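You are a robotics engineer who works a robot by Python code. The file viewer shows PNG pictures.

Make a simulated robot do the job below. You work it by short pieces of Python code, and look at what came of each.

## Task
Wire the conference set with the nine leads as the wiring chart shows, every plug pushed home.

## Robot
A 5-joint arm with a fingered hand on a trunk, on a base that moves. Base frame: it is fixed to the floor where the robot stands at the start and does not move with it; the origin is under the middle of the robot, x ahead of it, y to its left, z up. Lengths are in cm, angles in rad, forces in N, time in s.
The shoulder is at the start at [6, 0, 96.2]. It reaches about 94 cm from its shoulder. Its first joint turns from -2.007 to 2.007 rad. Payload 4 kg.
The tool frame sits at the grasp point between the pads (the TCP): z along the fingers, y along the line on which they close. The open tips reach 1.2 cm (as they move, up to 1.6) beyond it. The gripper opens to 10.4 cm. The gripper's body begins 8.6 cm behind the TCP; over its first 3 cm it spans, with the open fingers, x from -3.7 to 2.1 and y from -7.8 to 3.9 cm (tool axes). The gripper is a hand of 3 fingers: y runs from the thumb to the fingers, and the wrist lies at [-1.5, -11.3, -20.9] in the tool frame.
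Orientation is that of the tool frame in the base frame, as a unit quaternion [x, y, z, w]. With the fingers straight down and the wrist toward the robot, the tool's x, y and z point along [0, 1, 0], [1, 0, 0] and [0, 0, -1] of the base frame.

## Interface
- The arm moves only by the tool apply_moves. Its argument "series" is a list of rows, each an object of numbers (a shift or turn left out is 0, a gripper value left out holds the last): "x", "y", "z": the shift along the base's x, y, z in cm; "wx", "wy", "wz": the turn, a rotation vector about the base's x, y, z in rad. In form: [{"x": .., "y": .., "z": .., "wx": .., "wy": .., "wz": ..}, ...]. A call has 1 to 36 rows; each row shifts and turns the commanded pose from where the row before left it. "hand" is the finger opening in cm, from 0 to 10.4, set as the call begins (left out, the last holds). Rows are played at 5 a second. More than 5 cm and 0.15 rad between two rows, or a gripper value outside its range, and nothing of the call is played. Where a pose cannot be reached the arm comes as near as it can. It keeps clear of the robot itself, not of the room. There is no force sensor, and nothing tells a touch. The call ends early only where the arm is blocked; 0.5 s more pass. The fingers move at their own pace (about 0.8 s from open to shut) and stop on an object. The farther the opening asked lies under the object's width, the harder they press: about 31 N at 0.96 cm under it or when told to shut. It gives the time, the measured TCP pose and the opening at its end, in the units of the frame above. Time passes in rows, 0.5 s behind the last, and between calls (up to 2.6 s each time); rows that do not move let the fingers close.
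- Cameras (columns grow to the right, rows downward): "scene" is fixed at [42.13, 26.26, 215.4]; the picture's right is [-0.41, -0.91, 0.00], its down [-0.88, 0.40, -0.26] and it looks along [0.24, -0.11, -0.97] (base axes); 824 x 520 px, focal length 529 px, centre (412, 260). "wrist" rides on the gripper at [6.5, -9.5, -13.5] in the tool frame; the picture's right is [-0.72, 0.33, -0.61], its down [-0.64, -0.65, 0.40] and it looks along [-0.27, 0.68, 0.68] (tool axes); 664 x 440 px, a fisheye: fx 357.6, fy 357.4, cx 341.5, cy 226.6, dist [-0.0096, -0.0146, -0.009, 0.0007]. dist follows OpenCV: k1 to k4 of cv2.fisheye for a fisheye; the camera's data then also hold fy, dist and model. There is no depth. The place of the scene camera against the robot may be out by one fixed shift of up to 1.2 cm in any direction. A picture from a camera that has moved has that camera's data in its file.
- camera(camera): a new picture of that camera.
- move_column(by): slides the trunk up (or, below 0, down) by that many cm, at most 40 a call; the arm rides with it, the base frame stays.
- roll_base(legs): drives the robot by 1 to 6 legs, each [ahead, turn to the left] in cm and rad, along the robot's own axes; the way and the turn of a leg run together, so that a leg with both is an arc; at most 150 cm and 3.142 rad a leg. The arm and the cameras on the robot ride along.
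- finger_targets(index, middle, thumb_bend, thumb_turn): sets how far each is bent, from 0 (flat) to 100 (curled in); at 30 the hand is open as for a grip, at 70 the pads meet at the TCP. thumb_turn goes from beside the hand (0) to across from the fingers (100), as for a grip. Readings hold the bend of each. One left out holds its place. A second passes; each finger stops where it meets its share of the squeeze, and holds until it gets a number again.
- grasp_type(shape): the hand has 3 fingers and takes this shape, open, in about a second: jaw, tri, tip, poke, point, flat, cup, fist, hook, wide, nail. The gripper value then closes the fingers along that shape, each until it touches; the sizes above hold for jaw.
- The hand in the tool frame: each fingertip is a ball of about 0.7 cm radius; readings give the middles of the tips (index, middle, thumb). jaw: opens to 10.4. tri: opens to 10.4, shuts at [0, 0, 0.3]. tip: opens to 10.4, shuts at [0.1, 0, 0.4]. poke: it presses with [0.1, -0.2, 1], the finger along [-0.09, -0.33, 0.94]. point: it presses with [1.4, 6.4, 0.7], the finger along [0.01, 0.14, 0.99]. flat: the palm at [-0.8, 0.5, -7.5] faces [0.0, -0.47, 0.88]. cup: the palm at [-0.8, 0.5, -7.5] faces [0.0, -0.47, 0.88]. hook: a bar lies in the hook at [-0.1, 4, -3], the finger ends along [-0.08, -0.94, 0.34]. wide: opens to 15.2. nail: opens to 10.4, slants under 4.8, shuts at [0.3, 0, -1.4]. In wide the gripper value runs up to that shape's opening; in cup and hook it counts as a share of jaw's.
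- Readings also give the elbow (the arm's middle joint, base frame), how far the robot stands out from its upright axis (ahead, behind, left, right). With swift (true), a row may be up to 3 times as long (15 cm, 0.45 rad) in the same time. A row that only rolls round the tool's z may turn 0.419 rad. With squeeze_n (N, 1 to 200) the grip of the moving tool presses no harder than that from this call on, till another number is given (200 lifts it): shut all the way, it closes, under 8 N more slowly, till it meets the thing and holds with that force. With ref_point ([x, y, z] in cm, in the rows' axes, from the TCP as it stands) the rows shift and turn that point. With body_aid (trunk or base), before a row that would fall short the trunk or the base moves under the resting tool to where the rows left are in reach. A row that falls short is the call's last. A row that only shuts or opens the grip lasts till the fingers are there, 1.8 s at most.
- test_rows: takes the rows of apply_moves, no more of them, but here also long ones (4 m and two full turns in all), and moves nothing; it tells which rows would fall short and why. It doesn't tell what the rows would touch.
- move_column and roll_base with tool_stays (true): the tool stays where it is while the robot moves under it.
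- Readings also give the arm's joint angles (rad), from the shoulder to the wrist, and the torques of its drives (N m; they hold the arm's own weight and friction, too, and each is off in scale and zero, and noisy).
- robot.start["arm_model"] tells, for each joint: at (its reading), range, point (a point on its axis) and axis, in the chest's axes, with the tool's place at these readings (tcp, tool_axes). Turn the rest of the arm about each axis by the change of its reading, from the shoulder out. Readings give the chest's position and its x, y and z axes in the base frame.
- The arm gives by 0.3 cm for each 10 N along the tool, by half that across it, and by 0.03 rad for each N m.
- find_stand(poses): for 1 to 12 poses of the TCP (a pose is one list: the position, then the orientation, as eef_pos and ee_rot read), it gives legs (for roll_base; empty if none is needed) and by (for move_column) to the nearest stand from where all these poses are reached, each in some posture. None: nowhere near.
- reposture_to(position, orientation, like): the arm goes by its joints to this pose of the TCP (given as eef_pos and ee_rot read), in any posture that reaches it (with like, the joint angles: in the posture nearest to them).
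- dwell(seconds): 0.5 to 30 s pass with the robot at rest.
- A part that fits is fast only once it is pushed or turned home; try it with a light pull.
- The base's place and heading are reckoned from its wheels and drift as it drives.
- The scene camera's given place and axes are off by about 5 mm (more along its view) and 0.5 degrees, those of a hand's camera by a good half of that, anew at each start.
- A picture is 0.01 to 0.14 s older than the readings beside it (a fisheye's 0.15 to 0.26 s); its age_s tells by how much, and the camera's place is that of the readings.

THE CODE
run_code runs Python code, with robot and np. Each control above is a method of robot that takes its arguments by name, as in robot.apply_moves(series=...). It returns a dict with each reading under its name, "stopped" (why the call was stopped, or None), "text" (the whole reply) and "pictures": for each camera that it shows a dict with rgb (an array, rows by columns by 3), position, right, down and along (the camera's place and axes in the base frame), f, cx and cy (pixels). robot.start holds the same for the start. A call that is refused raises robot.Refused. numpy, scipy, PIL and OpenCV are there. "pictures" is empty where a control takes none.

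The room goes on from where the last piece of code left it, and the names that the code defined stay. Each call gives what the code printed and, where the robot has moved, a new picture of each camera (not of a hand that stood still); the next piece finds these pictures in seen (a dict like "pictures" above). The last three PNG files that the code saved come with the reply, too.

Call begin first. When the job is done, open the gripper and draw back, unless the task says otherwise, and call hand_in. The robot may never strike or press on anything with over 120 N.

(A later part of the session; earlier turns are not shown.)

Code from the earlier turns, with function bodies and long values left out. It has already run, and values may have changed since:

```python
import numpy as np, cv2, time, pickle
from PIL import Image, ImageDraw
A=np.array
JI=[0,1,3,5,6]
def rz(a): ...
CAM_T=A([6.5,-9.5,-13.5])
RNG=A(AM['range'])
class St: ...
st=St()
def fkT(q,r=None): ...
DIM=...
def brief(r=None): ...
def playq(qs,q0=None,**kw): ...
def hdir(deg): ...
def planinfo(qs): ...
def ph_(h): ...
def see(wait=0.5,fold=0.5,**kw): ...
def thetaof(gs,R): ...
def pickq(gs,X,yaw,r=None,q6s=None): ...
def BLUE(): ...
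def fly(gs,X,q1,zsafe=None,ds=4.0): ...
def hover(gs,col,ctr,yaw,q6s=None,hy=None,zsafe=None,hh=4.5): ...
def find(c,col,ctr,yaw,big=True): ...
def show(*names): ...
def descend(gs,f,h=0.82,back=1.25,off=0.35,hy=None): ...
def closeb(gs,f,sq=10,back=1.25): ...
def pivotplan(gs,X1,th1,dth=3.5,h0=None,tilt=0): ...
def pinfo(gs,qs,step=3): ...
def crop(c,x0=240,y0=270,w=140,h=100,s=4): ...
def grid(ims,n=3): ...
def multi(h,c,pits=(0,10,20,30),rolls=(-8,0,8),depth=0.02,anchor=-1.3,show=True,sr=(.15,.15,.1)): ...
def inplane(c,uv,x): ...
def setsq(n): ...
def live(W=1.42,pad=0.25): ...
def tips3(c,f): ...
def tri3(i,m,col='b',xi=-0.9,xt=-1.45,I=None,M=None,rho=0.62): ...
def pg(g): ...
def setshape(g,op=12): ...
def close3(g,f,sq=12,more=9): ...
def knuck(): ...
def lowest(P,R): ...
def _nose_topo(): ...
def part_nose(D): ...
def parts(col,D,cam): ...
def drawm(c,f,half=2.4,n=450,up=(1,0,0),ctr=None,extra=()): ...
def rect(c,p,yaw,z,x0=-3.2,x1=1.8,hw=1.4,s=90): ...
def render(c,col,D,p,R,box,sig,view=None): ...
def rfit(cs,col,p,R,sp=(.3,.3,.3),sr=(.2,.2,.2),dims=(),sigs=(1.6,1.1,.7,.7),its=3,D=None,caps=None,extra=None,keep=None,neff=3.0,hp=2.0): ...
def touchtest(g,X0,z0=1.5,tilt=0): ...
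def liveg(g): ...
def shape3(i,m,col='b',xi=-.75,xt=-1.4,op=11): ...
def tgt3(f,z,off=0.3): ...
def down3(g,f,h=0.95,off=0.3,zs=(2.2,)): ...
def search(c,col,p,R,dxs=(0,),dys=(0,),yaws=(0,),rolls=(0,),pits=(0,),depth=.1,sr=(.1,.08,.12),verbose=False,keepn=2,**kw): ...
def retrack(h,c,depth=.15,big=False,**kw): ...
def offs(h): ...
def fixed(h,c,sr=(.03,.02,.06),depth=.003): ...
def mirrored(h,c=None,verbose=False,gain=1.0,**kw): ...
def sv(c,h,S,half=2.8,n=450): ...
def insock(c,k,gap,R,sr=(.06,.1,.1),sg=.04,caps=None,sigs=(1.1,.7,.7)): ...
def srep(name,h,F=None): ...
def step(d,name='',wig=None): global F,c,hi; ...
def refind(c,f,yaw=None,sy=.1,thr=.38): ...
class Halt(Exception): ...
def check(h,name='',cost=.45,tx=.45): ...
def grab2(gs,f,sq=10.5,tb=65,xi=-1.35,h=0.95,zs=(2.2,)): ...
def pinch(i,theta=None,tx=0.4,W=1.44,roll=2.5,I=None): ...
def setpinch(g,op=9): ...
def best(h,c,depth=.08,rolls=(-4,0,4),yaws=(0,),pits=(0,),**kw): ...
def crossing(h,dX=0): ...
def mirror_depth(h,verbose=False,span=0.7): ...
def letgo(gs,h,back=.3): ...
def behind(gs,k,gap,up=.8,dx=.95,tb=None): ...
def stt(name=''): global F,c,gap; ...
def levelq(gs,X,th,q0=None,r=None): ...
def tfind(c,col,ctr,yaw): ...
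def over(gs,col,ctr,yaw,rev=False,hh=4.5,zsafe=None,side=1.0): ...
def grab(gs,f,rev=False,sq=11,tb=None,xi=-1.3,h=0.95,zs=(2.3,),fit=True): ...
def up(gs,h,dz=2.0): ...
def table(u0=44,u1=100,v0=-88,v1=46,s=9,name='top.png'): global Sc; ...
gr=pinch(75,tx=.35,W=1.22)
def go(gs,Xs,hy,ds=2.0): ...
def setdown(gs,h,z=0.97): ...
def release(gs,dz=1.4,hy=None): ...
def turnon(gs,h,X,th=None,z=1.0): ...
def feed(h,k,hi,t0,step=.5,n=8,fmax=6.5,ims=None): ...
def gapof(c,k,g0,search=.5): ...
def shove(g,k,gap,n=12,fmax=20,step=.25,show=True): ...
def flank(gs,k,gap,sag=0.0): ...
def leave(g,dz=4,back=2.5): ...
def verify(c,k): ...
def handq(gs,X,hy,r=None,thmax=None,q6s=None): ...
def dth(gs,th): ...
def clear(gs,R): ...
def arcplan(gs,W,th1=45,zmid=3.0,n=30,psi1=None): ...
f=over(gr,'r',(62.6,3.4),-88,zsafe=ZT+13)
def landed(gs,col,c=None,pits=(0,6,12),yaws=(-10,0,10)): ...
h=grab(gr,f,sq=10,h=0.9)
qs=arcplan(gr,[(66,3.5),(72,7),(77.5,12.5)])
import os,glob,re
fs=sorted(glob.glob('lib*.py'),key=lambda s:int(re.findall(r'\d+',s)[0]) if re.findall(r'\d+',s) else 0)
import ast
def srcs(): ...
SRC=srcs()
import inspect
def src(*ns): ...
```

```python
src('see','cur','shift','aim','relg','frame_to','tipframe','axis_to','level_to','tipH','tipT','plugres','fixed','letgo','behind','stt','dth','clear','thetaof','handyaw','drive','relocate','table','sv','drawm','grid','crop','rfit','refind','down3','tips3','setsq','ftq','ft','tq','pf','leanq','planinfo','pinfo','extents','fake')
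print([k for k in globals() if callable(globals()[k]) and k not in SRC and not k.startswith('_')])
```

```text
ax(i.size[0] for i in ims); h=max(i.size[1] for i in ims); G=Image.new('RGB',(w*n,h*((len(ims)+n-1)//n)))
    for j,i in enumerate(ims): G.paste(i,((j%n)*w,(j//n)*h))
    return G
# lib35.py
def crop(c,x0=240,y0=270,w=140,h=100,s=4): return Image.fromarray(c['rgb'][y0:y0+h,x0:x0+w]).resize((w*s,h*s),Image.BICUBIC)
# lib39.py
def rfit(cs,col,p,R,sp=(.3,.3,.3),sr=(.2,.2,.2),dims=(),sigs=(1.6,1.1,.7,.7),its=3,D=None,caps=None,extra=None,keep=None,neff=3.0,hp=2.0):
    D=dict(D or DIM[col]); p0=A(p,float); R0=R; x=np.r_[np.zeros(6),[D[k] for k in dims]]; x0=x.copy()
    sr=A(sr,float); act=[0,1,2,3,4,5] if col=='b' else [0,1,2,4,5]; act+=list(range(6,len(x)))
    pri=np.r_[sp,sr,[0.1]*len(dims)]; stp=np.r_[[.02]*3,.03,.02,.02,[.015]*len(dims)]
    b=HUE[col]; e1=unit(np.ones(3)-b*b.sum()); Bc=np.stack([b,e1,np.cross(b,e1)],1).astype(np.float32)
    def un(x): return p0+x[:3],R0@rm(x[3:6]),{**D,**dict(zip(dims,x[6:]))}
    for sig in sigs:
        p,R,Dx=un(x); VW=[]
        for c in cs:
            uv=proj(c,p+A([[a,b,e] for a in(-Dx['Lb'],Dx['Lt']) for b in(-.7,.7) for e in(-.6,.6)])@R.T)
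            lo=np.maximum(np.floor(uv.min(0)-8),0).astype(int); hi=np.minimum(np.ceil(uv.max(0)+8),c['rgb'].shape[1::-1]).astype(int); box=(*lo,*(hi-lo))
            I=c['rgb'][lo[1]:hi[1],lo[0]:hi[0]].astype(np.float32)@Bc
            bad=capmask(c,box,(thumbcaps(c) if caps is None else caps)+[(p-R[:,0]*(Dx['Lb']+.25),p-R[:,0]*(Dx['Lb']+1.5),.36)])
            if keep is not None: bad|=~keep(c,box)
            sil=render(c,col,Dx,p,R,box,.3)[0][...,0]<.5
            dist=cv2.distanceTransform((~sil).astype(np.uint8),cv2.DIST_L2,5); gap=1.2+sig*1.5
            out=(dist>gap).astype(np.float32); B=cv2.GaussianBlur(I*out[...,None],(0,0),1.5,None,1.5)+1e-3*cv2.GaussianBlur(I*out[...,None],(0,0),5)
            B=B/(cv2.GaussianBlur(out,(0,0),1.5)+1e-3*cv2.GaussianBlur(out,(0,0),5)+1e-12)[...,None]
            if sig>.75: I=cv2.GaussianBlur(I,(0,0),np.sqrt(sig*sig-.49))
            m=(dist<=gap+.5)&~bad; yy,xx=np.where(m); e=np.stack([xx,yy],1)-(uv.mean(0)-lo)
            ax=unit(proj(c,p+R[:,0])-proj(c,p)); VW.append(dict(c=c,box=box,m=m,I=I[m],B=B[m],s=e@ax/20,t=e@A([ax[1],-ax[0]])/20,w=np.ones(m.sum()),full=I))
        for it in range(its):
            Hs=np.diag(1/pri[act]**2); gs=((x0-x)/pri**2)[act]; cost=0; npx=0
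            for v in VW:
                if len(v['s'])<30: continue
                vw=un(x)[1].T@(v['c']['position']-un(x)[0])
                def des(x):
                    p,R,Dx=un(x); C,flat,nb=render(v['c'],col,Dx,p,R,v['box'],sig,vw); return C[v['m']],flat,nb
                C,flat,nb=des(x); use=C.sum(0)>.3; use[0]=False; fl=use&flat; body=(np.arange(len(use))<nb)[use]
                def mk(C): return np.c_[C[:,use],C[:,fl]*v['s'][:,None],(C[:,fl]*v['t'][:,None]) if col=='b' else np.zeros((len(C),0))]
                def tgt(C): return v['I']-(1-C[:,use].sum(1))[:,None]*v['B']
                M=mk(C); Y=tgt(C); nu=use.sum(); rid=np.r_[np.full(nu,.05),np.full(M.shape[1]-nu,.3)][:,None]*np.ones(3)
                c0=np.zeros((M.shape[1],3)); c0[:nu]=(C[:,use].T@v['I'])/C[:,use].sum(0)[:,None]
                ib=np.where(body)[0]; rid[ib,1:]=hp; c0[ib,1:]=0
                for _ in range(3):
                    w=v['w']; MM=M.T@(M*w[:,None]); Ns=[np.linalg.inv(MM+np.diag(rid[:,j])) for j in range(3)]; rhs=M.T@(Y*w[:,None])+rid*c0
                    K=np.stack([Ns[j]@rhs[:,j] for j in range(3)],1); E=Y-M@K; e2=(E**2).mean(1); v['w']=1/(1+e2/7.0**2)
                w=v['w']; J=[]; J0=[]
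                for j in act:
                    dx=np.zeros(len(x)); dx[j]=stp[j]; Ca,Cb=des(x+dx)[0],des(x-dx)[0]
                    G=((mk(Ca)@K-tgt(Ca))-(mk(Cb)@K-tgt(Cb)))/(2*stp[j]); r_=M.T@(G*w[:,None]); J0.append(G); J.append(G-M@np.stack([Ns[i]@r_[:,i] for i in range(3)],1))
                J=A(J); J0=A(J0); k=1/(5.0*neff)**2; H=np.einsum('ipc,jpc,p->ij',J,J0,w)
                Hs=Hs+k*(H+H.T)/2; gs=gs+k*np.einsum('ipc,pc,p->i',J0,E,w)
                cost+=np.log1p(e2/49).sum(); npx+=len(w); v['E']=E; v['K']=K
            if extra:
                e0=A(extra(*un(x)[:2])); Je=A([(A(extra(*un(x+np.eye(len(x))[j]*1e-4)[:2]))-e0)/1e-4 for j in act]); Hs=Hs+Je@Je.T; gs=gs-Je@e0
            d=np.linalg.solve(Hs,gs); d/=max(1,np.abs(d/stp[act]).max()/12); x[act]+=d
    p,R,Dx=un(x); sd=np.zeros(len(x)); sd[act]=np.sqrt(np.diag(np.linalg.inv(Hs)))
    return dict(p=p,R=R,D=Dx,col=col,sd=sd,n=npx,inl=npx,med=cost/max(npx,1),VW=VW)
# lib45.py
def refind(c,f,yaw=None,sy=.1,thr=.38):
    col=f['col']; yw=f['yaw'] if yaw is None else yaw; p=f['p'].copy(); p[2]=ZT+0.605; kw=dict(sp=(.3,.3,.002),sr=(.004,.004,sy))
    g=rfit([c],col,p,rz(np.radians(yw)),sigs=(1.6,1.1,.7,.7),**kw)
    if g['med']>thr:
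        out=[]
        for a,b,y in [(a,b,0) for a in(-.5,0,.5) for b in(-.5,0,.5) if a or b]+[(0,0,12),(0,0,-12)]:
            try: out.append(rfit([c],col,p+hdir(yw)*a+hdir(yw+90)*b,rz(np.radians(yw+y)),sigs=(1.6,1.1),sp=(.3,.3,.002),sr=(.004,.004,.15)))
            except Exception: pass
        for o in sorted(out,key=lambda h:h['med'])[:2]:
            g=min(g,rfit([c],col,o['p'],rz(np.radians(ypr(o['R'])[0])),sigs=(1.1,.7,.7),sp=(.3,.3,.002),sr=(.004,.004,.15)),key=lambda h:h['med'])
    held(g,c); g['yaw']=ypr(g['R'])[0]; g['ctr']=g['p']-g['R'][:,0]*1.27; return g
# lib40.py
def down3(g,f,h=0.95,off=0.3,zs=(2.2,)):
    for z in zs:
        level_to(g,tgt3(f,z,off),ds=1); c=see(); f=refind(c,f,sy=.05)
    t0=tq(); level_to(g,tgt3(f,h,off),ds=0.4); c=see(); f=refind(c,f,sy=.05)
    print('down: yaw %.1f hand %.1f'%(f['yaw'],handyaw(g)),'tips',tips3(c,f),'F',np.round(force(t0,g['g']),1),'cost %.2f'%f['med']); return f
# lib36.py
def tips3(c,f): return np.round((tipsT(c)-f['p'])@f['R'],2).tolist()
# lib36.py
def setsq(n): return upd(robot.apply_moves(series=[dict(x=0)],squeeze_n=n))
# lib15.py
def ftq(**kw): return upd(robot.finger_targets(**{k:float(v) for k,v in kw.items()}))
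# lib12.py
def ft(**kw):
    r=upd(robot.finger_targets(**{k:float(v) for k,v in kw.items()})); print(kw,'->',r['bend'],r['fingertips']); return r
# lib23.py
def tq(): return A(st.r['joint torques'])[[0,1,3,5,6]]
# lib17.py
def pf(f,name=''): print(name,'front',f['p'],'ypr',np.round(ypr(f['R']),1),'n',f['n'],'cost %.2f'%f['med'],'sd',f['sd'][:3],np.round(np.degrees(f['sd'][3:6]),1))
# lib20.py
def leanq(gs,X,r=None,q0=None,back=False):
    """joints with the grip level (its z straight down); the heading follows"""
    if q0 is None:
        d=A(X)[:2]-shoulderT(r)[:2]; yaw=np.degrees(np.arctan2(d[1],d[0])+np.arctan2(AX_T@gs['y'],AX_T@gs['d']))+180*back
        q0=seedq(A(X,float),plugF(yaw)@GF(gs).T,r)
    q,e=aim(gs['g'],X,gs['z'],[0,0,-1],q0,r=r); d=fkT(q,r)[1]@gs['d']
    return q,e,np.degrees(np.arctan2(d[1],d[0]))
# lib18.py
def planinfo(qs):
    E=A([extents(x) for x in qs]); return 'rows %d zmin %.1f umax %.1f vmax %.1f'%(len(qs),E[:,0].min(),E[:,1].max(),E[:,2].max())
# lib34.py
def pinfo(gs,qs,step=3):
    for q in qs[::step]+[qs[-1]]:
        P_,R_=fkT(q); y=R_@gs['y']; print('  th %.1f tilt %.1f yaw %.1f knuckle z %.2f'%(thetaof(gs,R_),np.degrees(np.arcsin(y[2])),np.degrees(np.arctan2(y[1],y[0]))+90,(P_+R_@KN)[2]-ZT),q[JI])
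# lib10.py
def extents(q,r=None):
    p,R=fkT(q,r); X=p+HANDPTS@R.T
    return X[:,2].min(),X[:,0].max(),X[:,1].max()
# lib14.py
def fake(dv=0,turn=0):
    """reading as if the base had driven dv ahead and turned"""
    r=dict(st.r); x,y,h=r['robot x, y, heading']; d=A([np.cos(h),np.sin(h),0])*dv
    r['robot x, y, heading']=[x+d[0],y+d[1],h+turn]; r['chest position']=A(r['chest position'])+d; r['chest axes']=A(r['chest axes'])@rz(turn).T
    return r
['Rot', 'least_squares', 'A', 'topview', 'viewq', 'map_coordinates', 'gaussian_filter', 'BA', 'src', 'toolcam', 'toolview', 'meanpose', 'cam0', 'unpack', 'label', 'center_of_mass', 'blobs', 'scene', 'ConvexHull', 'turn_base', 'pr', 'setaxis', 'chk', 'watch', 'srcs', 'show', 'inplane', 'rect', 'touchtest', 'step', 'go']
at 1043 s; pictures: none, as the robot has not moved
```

```python
src('setdown','release','turnon','plugq','plugres','plug_to','swing','swingplan','mirrored','rep','rel','insock','srep','tipH','tipT','fixed','seated')
```

```text
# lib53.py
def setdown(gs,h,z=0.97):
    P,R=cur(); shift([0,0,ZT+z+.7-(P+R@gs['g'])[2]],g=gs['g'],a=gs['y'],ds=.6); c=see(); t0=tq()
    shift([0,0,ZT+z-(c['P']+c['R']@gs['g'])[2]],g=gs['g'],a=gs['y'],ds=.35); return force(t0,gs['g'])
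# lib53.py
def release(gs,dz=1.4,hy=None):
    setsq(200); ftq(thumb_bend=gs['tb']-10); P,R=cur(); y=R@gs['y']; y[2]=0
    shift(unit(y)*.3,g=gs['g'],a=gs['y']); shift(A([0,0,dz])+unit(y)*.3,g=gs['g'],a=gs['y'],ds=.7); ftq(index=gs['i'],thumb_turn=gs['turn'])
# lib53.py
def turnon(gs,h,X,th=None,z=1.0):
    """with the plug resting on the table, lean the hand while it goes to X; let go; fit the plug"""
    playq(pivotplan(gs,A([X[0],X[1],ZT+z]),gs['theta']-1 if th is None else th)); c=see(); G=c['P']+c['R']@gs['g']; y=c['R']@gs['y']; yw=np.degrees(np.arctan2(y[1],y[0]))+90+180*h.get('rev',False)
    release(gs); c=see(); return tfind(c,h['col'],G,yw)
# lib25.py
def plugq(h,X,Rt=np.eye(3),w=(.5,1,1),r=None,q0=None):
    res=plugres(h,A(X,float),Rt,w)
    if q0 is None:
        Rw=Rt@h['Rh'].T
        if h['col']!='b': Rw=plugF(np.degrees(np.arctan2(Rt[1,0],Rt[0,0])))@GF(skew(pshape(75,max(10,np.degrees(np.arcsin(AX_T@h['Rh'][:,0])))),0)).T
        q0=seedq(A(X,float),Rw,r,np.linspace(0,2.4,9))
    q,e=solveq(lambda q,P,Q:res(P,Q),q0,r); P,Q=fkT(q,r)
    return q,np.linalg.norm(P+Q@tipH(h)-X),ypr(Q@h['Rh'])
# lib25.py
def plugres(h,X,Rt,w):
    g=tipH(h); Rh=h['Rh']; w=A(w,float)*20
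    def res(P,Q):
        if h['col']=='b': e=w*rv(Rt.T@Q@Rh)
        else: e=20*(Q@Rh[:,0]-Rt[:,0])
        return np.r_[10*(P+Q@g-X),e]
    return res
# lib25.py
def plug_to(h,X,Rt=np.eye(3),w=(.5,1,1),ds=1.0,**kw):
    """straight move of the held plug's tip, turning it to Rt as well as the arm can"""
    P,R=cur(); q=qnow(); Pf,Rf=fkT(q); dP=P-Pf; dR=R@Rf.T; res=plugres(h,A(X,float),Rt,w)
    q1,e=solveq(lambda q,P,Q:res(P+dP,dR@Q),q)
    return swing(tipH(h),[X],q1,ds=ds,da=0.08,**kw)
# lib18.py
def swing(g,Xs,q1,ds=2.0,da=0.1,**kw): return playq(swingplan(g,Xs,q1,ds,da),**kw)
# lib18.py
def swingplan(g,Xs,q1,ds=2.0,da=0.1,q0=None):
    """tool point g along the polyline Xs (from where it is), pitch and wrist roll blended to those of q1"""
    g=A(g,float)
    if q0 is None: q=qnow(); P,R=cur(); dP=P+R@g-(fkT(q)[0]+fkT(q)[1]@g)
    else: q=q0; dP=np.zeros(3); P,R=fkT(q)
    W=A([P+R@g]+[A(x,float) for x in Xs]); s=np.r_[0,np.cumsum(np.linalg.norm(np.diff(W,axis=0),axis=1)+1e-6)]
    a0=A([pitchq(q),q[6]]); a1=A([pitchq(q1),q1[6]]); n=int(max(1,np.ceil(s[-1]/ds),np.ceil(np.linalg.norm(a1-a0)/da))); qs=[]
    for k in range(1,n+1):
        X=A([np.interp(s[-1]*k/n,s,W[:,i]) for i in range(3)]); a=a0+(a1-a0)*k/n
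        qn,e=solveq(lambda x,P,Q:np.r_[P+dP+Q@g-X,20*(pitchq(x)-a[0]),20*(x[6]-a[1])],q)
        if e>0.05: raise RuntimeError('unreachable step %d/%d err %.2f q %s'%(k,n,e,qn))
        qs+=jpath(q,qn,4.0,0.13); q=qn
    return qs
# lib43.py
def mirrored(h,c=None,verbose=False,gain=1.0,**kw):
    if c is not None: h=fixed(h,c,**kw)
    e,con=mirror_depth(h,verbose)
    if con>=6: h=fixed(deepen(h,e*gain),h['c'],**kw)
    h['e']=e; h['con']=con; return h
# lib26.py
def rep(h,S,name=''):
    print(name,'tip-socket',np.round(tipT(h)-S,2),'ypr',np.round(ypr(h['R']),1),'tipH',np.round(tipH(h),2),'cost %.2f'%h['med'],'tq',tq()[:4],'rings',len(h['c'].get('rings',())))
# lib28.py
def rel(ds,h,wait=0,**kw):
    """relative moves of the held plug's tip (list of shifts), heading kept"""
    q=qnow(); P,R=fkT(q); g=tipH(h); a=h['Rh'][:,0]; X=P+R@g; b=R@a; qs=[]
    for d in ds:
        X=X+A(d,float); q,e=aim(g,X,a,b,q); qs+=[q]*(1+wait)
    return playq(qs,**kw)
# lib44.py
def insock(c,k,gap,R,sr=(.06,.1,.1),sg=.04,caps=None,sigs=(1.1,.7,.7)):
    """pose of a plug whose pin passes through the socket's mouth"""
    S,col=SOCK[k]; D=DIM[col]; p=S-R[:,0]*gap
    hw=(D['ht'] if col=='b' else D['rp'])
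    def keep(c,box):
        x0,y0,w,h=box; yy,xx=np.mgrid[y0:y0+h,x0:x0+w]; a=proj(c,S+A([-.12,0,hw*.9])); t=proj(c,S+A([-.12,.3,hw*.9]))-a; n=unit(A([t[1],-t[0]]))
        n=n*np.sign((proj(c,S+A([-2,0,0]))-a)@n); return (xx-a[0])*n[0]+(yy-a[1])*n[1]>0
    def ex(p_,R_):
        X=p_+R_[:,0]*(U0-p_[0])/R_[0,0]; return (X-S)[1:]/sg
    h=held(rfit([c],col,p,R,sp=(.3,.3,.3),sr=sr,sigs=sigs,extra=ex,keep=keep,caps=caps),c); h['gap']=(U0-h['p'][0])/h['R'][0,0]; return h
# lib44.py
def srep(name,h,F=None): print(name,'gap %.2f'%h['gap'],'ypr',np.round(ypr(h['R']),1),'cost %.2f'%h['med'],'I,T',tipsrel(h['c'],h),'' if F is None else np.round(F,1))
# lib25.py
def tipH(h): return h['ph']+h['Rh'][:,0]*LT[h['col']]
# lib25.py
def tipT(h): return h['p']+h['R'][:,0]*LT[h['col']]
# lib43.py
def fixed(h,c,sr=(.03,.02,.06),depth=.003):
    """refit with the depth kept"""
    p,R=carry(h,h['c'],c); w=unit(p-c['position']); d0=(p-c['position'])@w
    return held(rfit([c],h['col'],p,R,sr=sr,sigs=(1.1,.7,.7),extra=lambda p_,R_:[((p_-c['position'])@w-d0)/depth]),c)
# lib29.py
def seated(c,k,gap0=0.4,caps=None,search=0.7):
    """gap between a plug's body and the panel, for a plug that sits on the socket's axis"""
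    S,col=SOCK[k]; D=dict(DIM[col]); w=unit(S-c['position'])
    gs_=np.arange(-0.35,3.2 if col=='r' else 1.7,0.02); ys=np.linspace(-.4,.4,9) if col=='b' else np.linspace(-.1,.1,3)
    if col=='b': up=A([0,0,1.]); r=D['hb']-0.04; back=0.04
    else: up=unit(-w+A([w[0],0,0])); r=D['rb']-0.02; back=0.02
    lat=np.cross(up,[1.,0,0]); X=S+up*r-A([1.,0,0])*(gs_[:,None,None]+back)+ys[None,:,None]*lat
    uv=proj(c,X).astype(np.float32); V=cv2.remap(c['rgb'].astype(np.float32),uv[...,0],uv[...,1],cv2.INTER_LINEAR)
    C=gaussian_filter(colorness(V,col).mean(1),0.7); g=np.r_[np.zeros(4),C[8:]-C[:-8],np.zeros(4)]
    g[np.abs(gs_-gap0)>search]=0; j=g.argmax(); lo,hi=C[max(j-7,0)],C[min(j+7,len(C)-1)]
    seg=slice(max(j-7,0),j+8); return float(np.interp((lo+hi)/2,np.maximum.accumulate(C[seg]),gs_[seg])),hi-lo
at 1043 s; pictures: none, as the robot has not moved
```

```python
src('see','cur','shift','aim','relg','frame_to','axis_to','level_to','letgo','behind','stt','dth','clear','thetaof','handyaw','drive','relocate','table','sv','drawm','pickq','solveq','lin','linplan')
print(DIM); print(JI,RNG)
```

```text
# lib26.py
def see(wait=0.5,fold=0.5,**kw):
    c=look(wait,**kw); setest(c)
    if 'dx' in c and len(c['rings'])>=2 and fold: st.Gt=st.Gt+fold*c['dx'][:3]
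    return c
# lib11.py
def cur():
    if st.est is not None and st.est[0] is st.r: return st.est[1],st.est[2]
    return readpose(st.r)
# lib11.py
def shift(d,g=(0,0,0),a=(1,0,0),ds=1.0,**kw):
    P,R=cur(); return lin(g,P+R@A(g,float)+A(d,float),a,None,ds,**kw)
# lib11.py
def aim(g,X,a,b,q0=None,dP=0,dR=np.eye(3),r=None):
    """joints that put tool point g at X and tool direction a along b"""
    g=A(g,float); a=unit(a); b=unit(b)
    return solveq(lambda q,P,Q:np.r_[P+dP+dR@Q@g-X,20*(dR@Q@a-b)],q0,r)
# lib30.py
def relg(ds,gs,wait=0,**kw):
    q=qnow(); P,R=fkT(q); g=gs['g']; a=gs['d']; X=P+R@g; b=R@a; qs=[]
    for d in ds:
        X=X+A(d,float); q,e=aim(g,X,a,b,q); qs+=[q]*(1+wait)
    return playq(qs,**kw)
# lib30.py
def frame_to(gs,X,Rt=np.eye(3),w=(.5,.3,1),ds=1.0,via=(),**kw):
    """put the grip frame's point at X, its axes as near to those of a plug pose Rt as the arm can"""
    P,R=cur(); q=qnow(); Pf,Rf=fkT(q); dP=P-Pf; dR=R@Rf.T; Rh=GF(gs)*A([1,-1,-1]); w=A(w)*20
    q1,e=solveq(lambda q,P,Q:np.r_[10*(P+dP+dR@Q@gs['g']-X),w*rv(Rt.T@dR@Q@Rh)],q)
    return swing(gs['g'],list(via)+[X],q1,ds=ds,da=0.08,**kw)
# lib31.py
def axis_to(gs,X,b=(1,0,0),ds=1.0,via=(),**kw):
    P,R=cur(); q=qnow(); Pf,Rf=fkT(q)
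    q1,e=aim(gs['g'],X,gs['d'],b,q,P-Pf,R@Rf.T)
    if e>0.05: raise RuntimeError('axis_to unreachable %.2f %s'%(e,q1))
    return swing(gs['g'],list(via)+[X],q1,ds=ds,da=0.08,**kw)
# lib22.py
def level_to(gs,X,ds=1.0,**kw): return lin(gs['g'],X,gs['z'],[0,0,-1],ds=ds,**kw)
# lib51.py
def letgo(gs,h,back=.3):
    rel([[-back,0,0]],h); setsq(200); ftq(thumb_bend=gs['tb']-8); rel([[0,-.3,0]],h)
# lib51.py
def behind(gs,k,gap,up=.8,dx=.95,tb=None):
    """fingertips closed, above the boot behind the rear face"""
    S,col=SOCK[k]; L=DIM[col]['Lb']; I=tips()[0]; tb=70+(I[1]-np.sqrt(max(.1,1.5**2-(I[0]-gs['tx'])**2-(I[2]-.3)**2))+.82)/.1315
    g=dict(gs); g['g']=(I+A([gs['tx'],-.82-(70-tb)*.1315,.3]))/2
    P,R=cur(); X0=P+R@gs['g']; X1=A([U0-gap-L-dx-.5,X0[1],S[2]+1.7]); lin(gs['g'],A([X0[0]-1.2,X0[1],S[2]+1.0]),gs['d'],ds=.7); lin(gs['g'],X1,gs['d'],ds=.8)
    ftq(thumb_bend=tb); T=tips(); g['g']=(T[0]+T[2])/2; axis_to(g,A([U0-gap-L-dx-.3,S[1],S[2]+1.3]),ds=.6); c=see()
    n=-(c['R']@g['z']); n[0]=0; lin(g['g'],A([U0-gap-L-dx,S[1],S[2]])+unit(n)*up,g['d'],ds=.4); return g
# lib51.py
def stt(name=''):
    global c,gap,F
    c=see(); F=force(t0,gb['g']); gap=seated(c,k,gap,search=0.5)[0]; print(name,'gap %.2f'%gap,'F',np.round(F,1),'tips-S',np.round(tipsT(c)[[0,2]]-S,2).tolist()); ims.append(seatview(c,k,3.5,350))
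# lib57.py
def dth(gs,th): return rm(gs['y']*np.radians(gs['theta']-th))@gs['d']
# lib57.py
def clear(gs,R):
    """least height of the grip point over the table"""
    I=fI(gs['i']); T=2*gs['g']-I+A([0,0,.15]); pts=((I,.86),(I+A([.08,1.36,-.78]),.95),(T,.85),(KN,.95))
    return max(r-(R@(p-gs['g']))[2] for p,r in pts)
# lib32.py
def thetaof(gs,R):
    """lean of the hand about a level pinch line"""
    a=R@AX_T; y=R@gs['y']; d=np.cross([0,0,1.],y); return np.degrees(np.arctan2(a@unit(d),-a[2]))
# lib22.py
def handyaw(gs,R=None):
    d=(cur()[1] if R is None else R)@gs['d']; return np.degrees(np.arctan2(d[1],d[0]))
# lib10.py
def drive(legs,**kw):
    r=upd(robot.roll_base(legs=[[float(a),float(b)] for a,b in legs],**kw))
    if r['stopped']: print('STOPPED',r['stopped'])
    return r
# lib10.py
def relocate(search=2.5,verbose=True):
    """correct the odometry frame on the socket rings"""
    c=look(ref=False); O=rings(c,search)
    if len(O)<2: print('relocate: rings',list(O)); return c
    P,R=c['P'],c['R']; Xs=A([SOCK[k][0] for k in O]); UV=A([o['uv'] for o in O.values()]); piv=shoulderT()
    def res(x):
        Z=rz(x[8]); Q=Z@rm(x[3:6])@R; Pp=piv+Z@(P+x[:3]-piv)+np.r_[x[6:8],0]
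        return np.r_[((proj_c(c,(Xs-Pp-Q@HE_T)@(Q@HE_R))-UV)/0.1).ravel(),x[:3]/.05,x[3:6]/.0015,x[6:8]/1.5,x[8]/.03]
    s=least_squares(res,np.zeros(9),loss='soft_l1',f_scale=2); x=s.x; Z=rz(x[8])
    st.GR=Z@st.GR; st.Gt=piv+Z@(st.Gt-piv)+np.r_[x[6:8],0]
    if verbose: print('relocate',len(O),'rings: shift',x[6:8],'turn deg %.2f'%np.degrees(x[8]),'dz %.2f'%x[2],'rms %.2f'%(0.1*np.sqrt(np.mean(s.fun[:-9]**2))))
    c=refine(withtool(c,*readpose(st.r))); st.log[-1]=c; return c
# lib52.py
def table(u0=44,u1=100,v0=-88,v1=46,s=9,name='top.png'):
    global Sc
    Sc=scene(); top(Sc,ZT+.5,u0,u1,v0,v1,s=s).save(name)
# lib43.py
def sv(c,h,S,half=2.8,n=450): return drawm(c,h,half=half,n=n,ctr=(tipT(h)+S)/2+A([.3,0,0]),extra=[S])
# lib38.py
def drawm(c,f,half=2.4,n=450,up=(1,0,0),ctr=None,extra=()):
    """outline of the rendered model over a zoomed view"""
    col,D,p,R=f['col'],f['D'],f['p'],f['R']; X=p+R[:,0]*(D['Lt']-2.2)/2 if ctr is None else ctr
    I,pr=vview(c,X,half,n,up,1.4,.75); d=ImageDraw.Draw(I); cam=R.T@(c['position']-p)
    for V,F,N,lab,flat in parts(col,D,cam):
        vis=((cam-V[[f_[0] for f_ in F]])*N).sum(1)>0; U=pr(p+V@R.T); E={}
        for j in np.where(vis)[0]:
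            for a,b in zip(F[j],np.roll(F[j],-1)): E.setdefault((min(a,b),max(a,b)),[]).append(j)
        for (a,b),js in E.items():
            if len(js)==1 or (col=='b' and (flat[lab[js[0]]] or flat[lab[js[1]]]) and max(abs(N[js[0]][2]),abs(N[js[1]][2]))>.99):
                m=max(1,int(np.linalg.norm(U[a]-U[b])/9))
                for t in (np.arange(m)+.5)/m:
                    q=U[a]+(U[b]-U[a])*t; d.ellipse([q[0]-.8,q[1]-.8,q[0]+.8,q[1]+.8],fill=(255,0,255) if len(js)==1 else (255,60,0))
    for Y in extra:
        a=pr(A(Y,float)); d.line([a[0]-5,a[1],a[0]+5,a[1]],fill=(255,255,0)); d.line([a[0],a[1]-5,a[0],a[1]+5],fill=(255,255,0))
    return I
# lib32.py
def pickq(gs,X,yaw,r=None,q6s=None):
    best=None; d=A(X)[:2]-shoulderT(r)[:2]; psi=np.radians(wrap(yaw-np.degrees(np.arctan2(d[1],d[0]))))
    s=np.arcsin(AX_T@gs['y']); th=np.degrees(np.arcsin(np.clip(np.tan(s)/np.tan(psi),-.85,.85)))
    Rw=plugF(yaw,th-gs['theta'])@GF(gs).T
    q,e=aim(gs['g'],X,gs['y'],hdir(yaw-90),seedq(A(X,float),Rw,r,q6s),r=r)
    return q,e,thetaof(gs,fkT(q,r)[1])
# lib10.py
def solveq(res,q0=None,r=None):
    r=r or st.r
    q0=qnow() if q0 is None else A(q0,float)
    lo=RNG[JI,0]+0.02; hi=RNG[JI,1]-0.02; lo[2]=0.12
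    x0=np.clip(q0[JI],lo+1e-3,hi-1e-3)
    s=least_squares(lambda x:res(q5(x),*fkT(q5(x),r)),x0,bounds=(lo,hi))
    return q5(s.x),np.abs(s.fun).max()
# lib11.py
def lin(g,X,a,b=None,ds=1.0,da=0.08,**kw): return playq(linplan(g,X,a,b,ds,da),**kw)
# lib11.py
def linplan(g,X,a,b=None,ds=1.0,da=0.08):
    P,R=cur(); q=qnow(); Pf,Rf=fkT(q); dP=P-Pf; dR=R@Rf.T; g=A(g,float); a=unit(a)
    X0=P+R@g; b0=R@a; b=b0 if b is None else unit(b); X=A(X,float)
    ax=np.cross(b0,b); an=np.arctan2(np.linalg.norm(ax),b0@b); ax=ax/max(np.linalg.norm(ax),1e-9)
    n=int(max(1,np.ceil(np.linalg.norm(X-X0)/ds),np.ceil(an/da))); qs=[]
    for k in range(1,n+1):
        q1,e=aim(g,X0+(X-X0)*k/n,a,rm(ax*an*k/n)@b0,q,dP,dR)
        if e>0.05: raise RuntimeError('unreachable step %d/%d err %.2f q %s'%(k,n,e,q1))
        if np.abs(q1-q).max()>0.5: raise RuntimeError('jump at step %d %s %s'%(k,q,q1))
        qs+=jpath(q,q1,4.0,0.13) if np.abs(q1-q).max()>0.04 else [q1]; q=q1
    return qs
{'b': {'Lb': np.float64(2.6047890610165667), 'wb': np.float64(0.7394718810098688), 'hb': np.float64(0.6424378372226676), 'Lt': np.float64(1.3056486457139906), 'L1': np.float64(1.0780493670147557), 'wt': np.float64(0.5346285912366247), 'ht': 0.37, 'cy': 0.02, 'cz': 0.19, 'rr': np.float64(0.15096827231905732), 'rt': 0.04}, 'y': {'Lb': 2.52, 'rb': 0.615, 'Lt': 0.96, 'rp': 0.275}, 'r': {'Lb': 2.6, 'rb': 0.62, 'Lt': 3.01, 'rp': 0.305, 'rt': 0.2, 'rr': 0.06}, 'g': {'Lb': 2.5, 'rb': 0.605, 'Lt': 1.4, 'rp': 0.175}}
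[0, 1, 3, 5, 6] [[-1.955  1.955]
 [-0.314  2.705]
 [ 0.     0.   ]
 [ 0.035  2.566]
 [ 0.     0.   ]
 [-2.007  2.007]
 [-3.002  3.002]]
at 1043 s; pictures: none, as the robot has not moved
```

```python
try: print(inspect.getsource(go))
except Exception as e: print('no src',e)
import dis
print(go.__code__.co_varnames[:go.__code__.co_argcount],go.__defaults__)
table(44,95,-90,45,10)
c=see(); Image.fromarray(c['rgb']).resize((1328,880)).save('w.png'); print(brief()); pinfo(gr,qs,3)
```

```text
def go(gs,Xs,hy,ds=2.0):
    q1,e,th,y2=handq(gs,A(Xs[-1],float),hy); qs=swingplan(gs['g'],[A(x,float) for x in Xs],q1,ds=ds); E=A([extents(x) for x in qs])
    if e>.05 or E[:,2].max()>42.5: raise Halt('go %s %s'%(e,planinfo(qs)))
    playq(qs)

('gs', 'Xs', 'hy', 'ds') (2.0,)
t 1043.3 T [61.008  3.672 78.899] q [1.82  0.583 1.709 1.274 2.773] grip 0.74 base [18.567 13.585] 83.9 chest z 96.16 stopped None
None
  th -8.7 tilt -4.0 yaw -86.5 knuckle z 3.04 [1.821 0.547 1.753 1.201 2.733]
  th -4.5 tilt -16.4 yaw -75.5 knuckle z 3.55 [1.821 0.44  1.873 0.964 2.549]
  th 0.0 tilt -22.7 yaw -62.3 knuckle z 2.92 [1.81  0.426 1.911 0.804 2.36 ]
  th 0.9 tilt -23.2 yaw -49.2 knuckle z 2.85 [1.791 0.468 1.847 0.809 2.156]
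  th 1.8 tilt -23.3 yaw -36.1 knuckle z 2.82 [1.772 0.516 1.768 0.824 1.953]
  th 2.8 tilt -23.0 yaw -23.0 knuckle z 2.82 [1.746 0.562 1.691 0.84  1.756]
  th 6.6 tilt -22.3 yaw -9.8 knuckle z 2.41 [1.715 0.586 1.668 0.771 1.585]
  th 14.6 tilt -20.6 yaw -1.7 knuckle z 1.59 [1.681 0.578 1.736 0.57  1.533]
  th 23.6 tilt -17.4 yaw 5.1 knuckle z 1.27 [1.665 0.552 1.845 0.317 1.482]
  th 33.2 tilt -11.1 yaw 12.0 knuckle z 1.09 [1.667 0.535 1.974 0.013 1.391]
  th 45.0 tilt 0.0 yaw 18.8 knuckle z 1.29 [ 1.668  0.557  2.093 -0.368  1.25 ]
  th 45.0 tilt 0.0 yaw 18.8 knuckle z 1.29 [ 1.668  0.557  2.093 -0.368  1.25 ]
at 1043 s; pictures: scene, wrist, top.png, w.png
```

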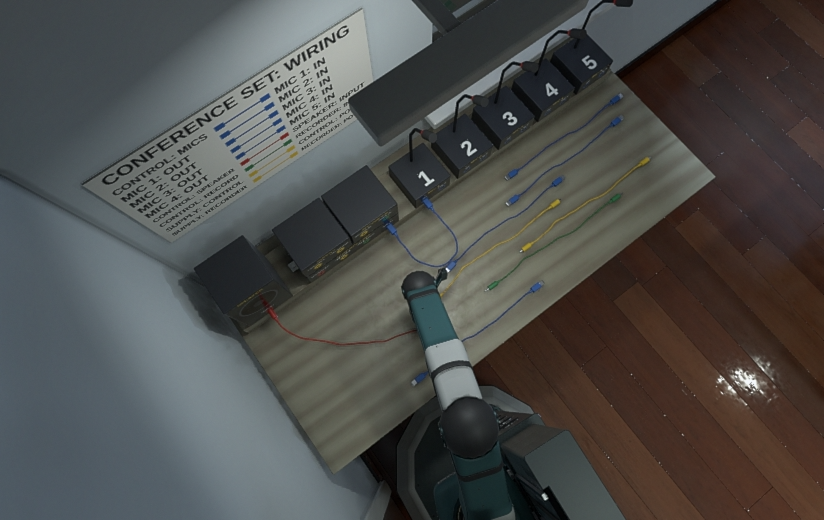

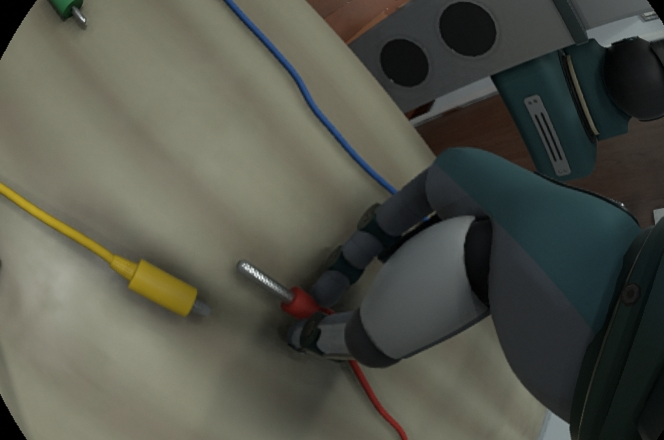

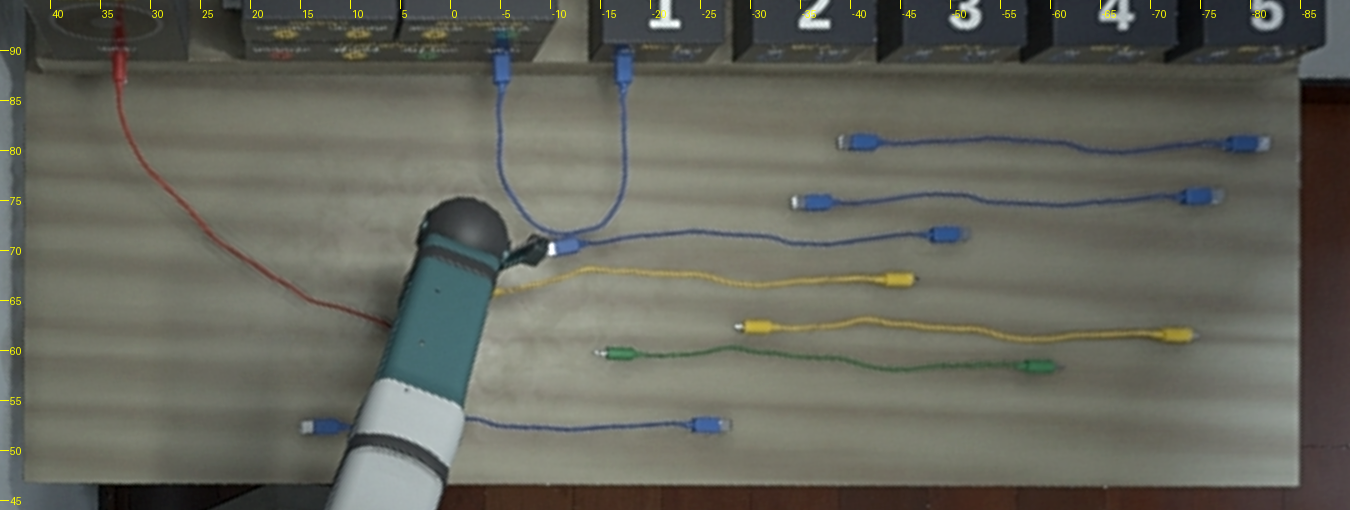

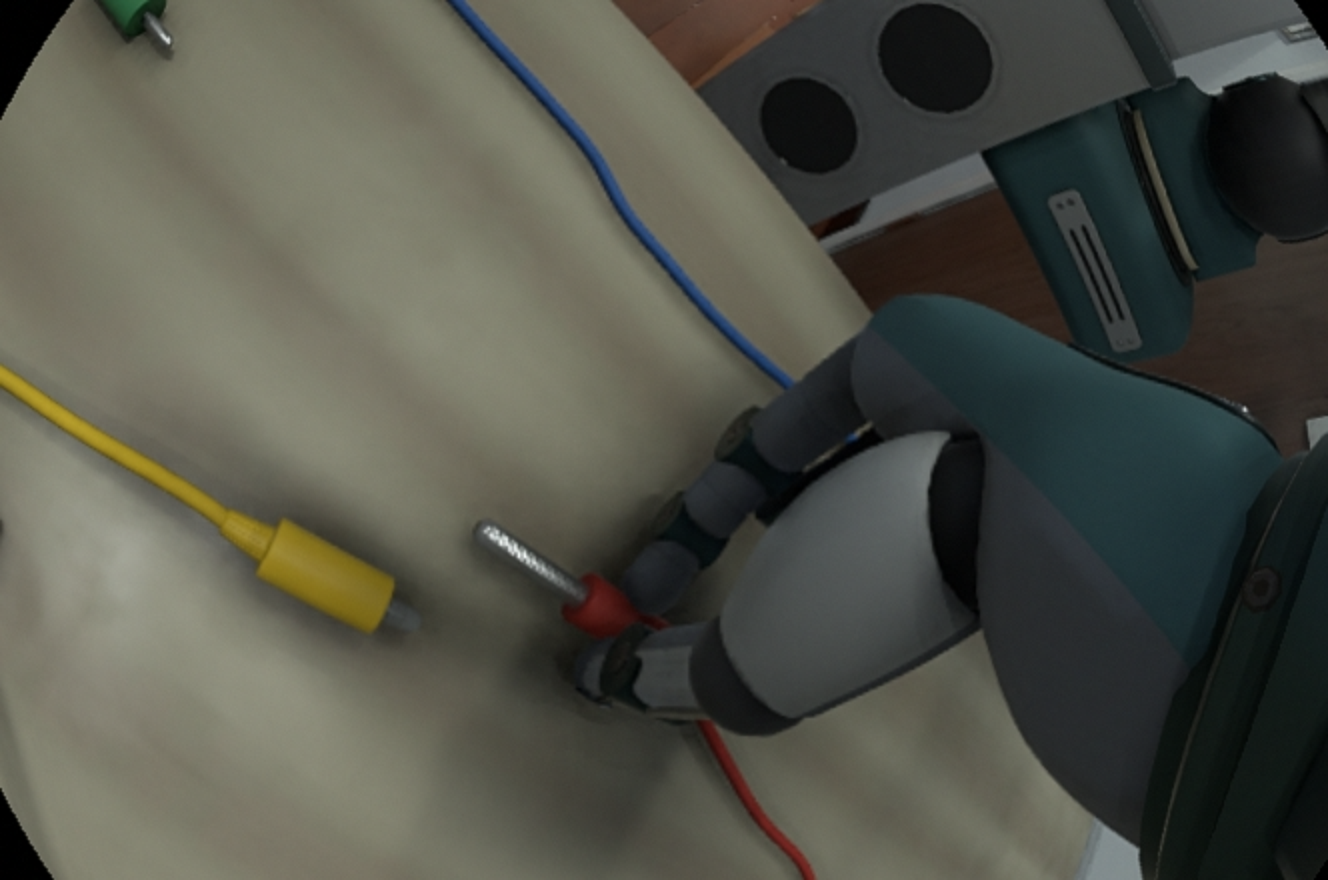

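```python
ims=[]
n=len(qs); print(n)
for a,b in [(0,n//3),(n//3,2*n//3),(2*n//3,n)]:
    playq(qs[a:b]); c=see(); ims.append(crop(c,180,200,240,180,2)); print(brief(), st.r['fingertips'])
h=landed(gr,'r',c)
ims.append(drawm(c,h,half=3,n=360))
grid(ims,2).save('a.png')
table(44,95,-30,45,12)
```

```text
31
t 1046.1 T [67.88   4.992 79.915] q [1.792 0.473 1.845 0.81  2.152] grip 0.01 base [18.567 13.585] 83.9 chest z 96.16 stopped None
None [[0.59, -0.25, -0.3], [-0.94, -0.71, -5.67], [0.31, -1.42, 0.4]]
t 1049.0 T [74.798  9.314 79.574] q [1.705 0.585 1.682 0.717 1.545] grip 0.01 base [18.592 13.612] 83.9 chest z 96.16 stopped None
None [[0.59, -0.25, -0.3], [-0.94, -0.71, -5.67], [0.31, -1.42, 0.4]]
t 1052.2 T [77.806 11.148 78.665] q [ 1.669  0.553  2.093 -0.365  1.255] grip 0.01 base [18.564 13.651] 83.9 chest z 96.16 stopped None
None [[0.53, -0.28, -0.21], [-0.94, -0.71, -5.67], [0.51, -1.34, 0.39]]
  held: tip [ 2.646 -1.394  3.357] axis [ 0.625 -0.036  0.78 ] theta 44.2 side 30.5 ypr [30.3 -3.3  0. ] cost 0.20 I,M,T [[-1.13, -1.06, 0.37], [-6.3, -0.93, 2.71], [-0.64, 0.04, 0.2]]
at 1052 s; pictures: scene, wrist, a.png, top.png
```

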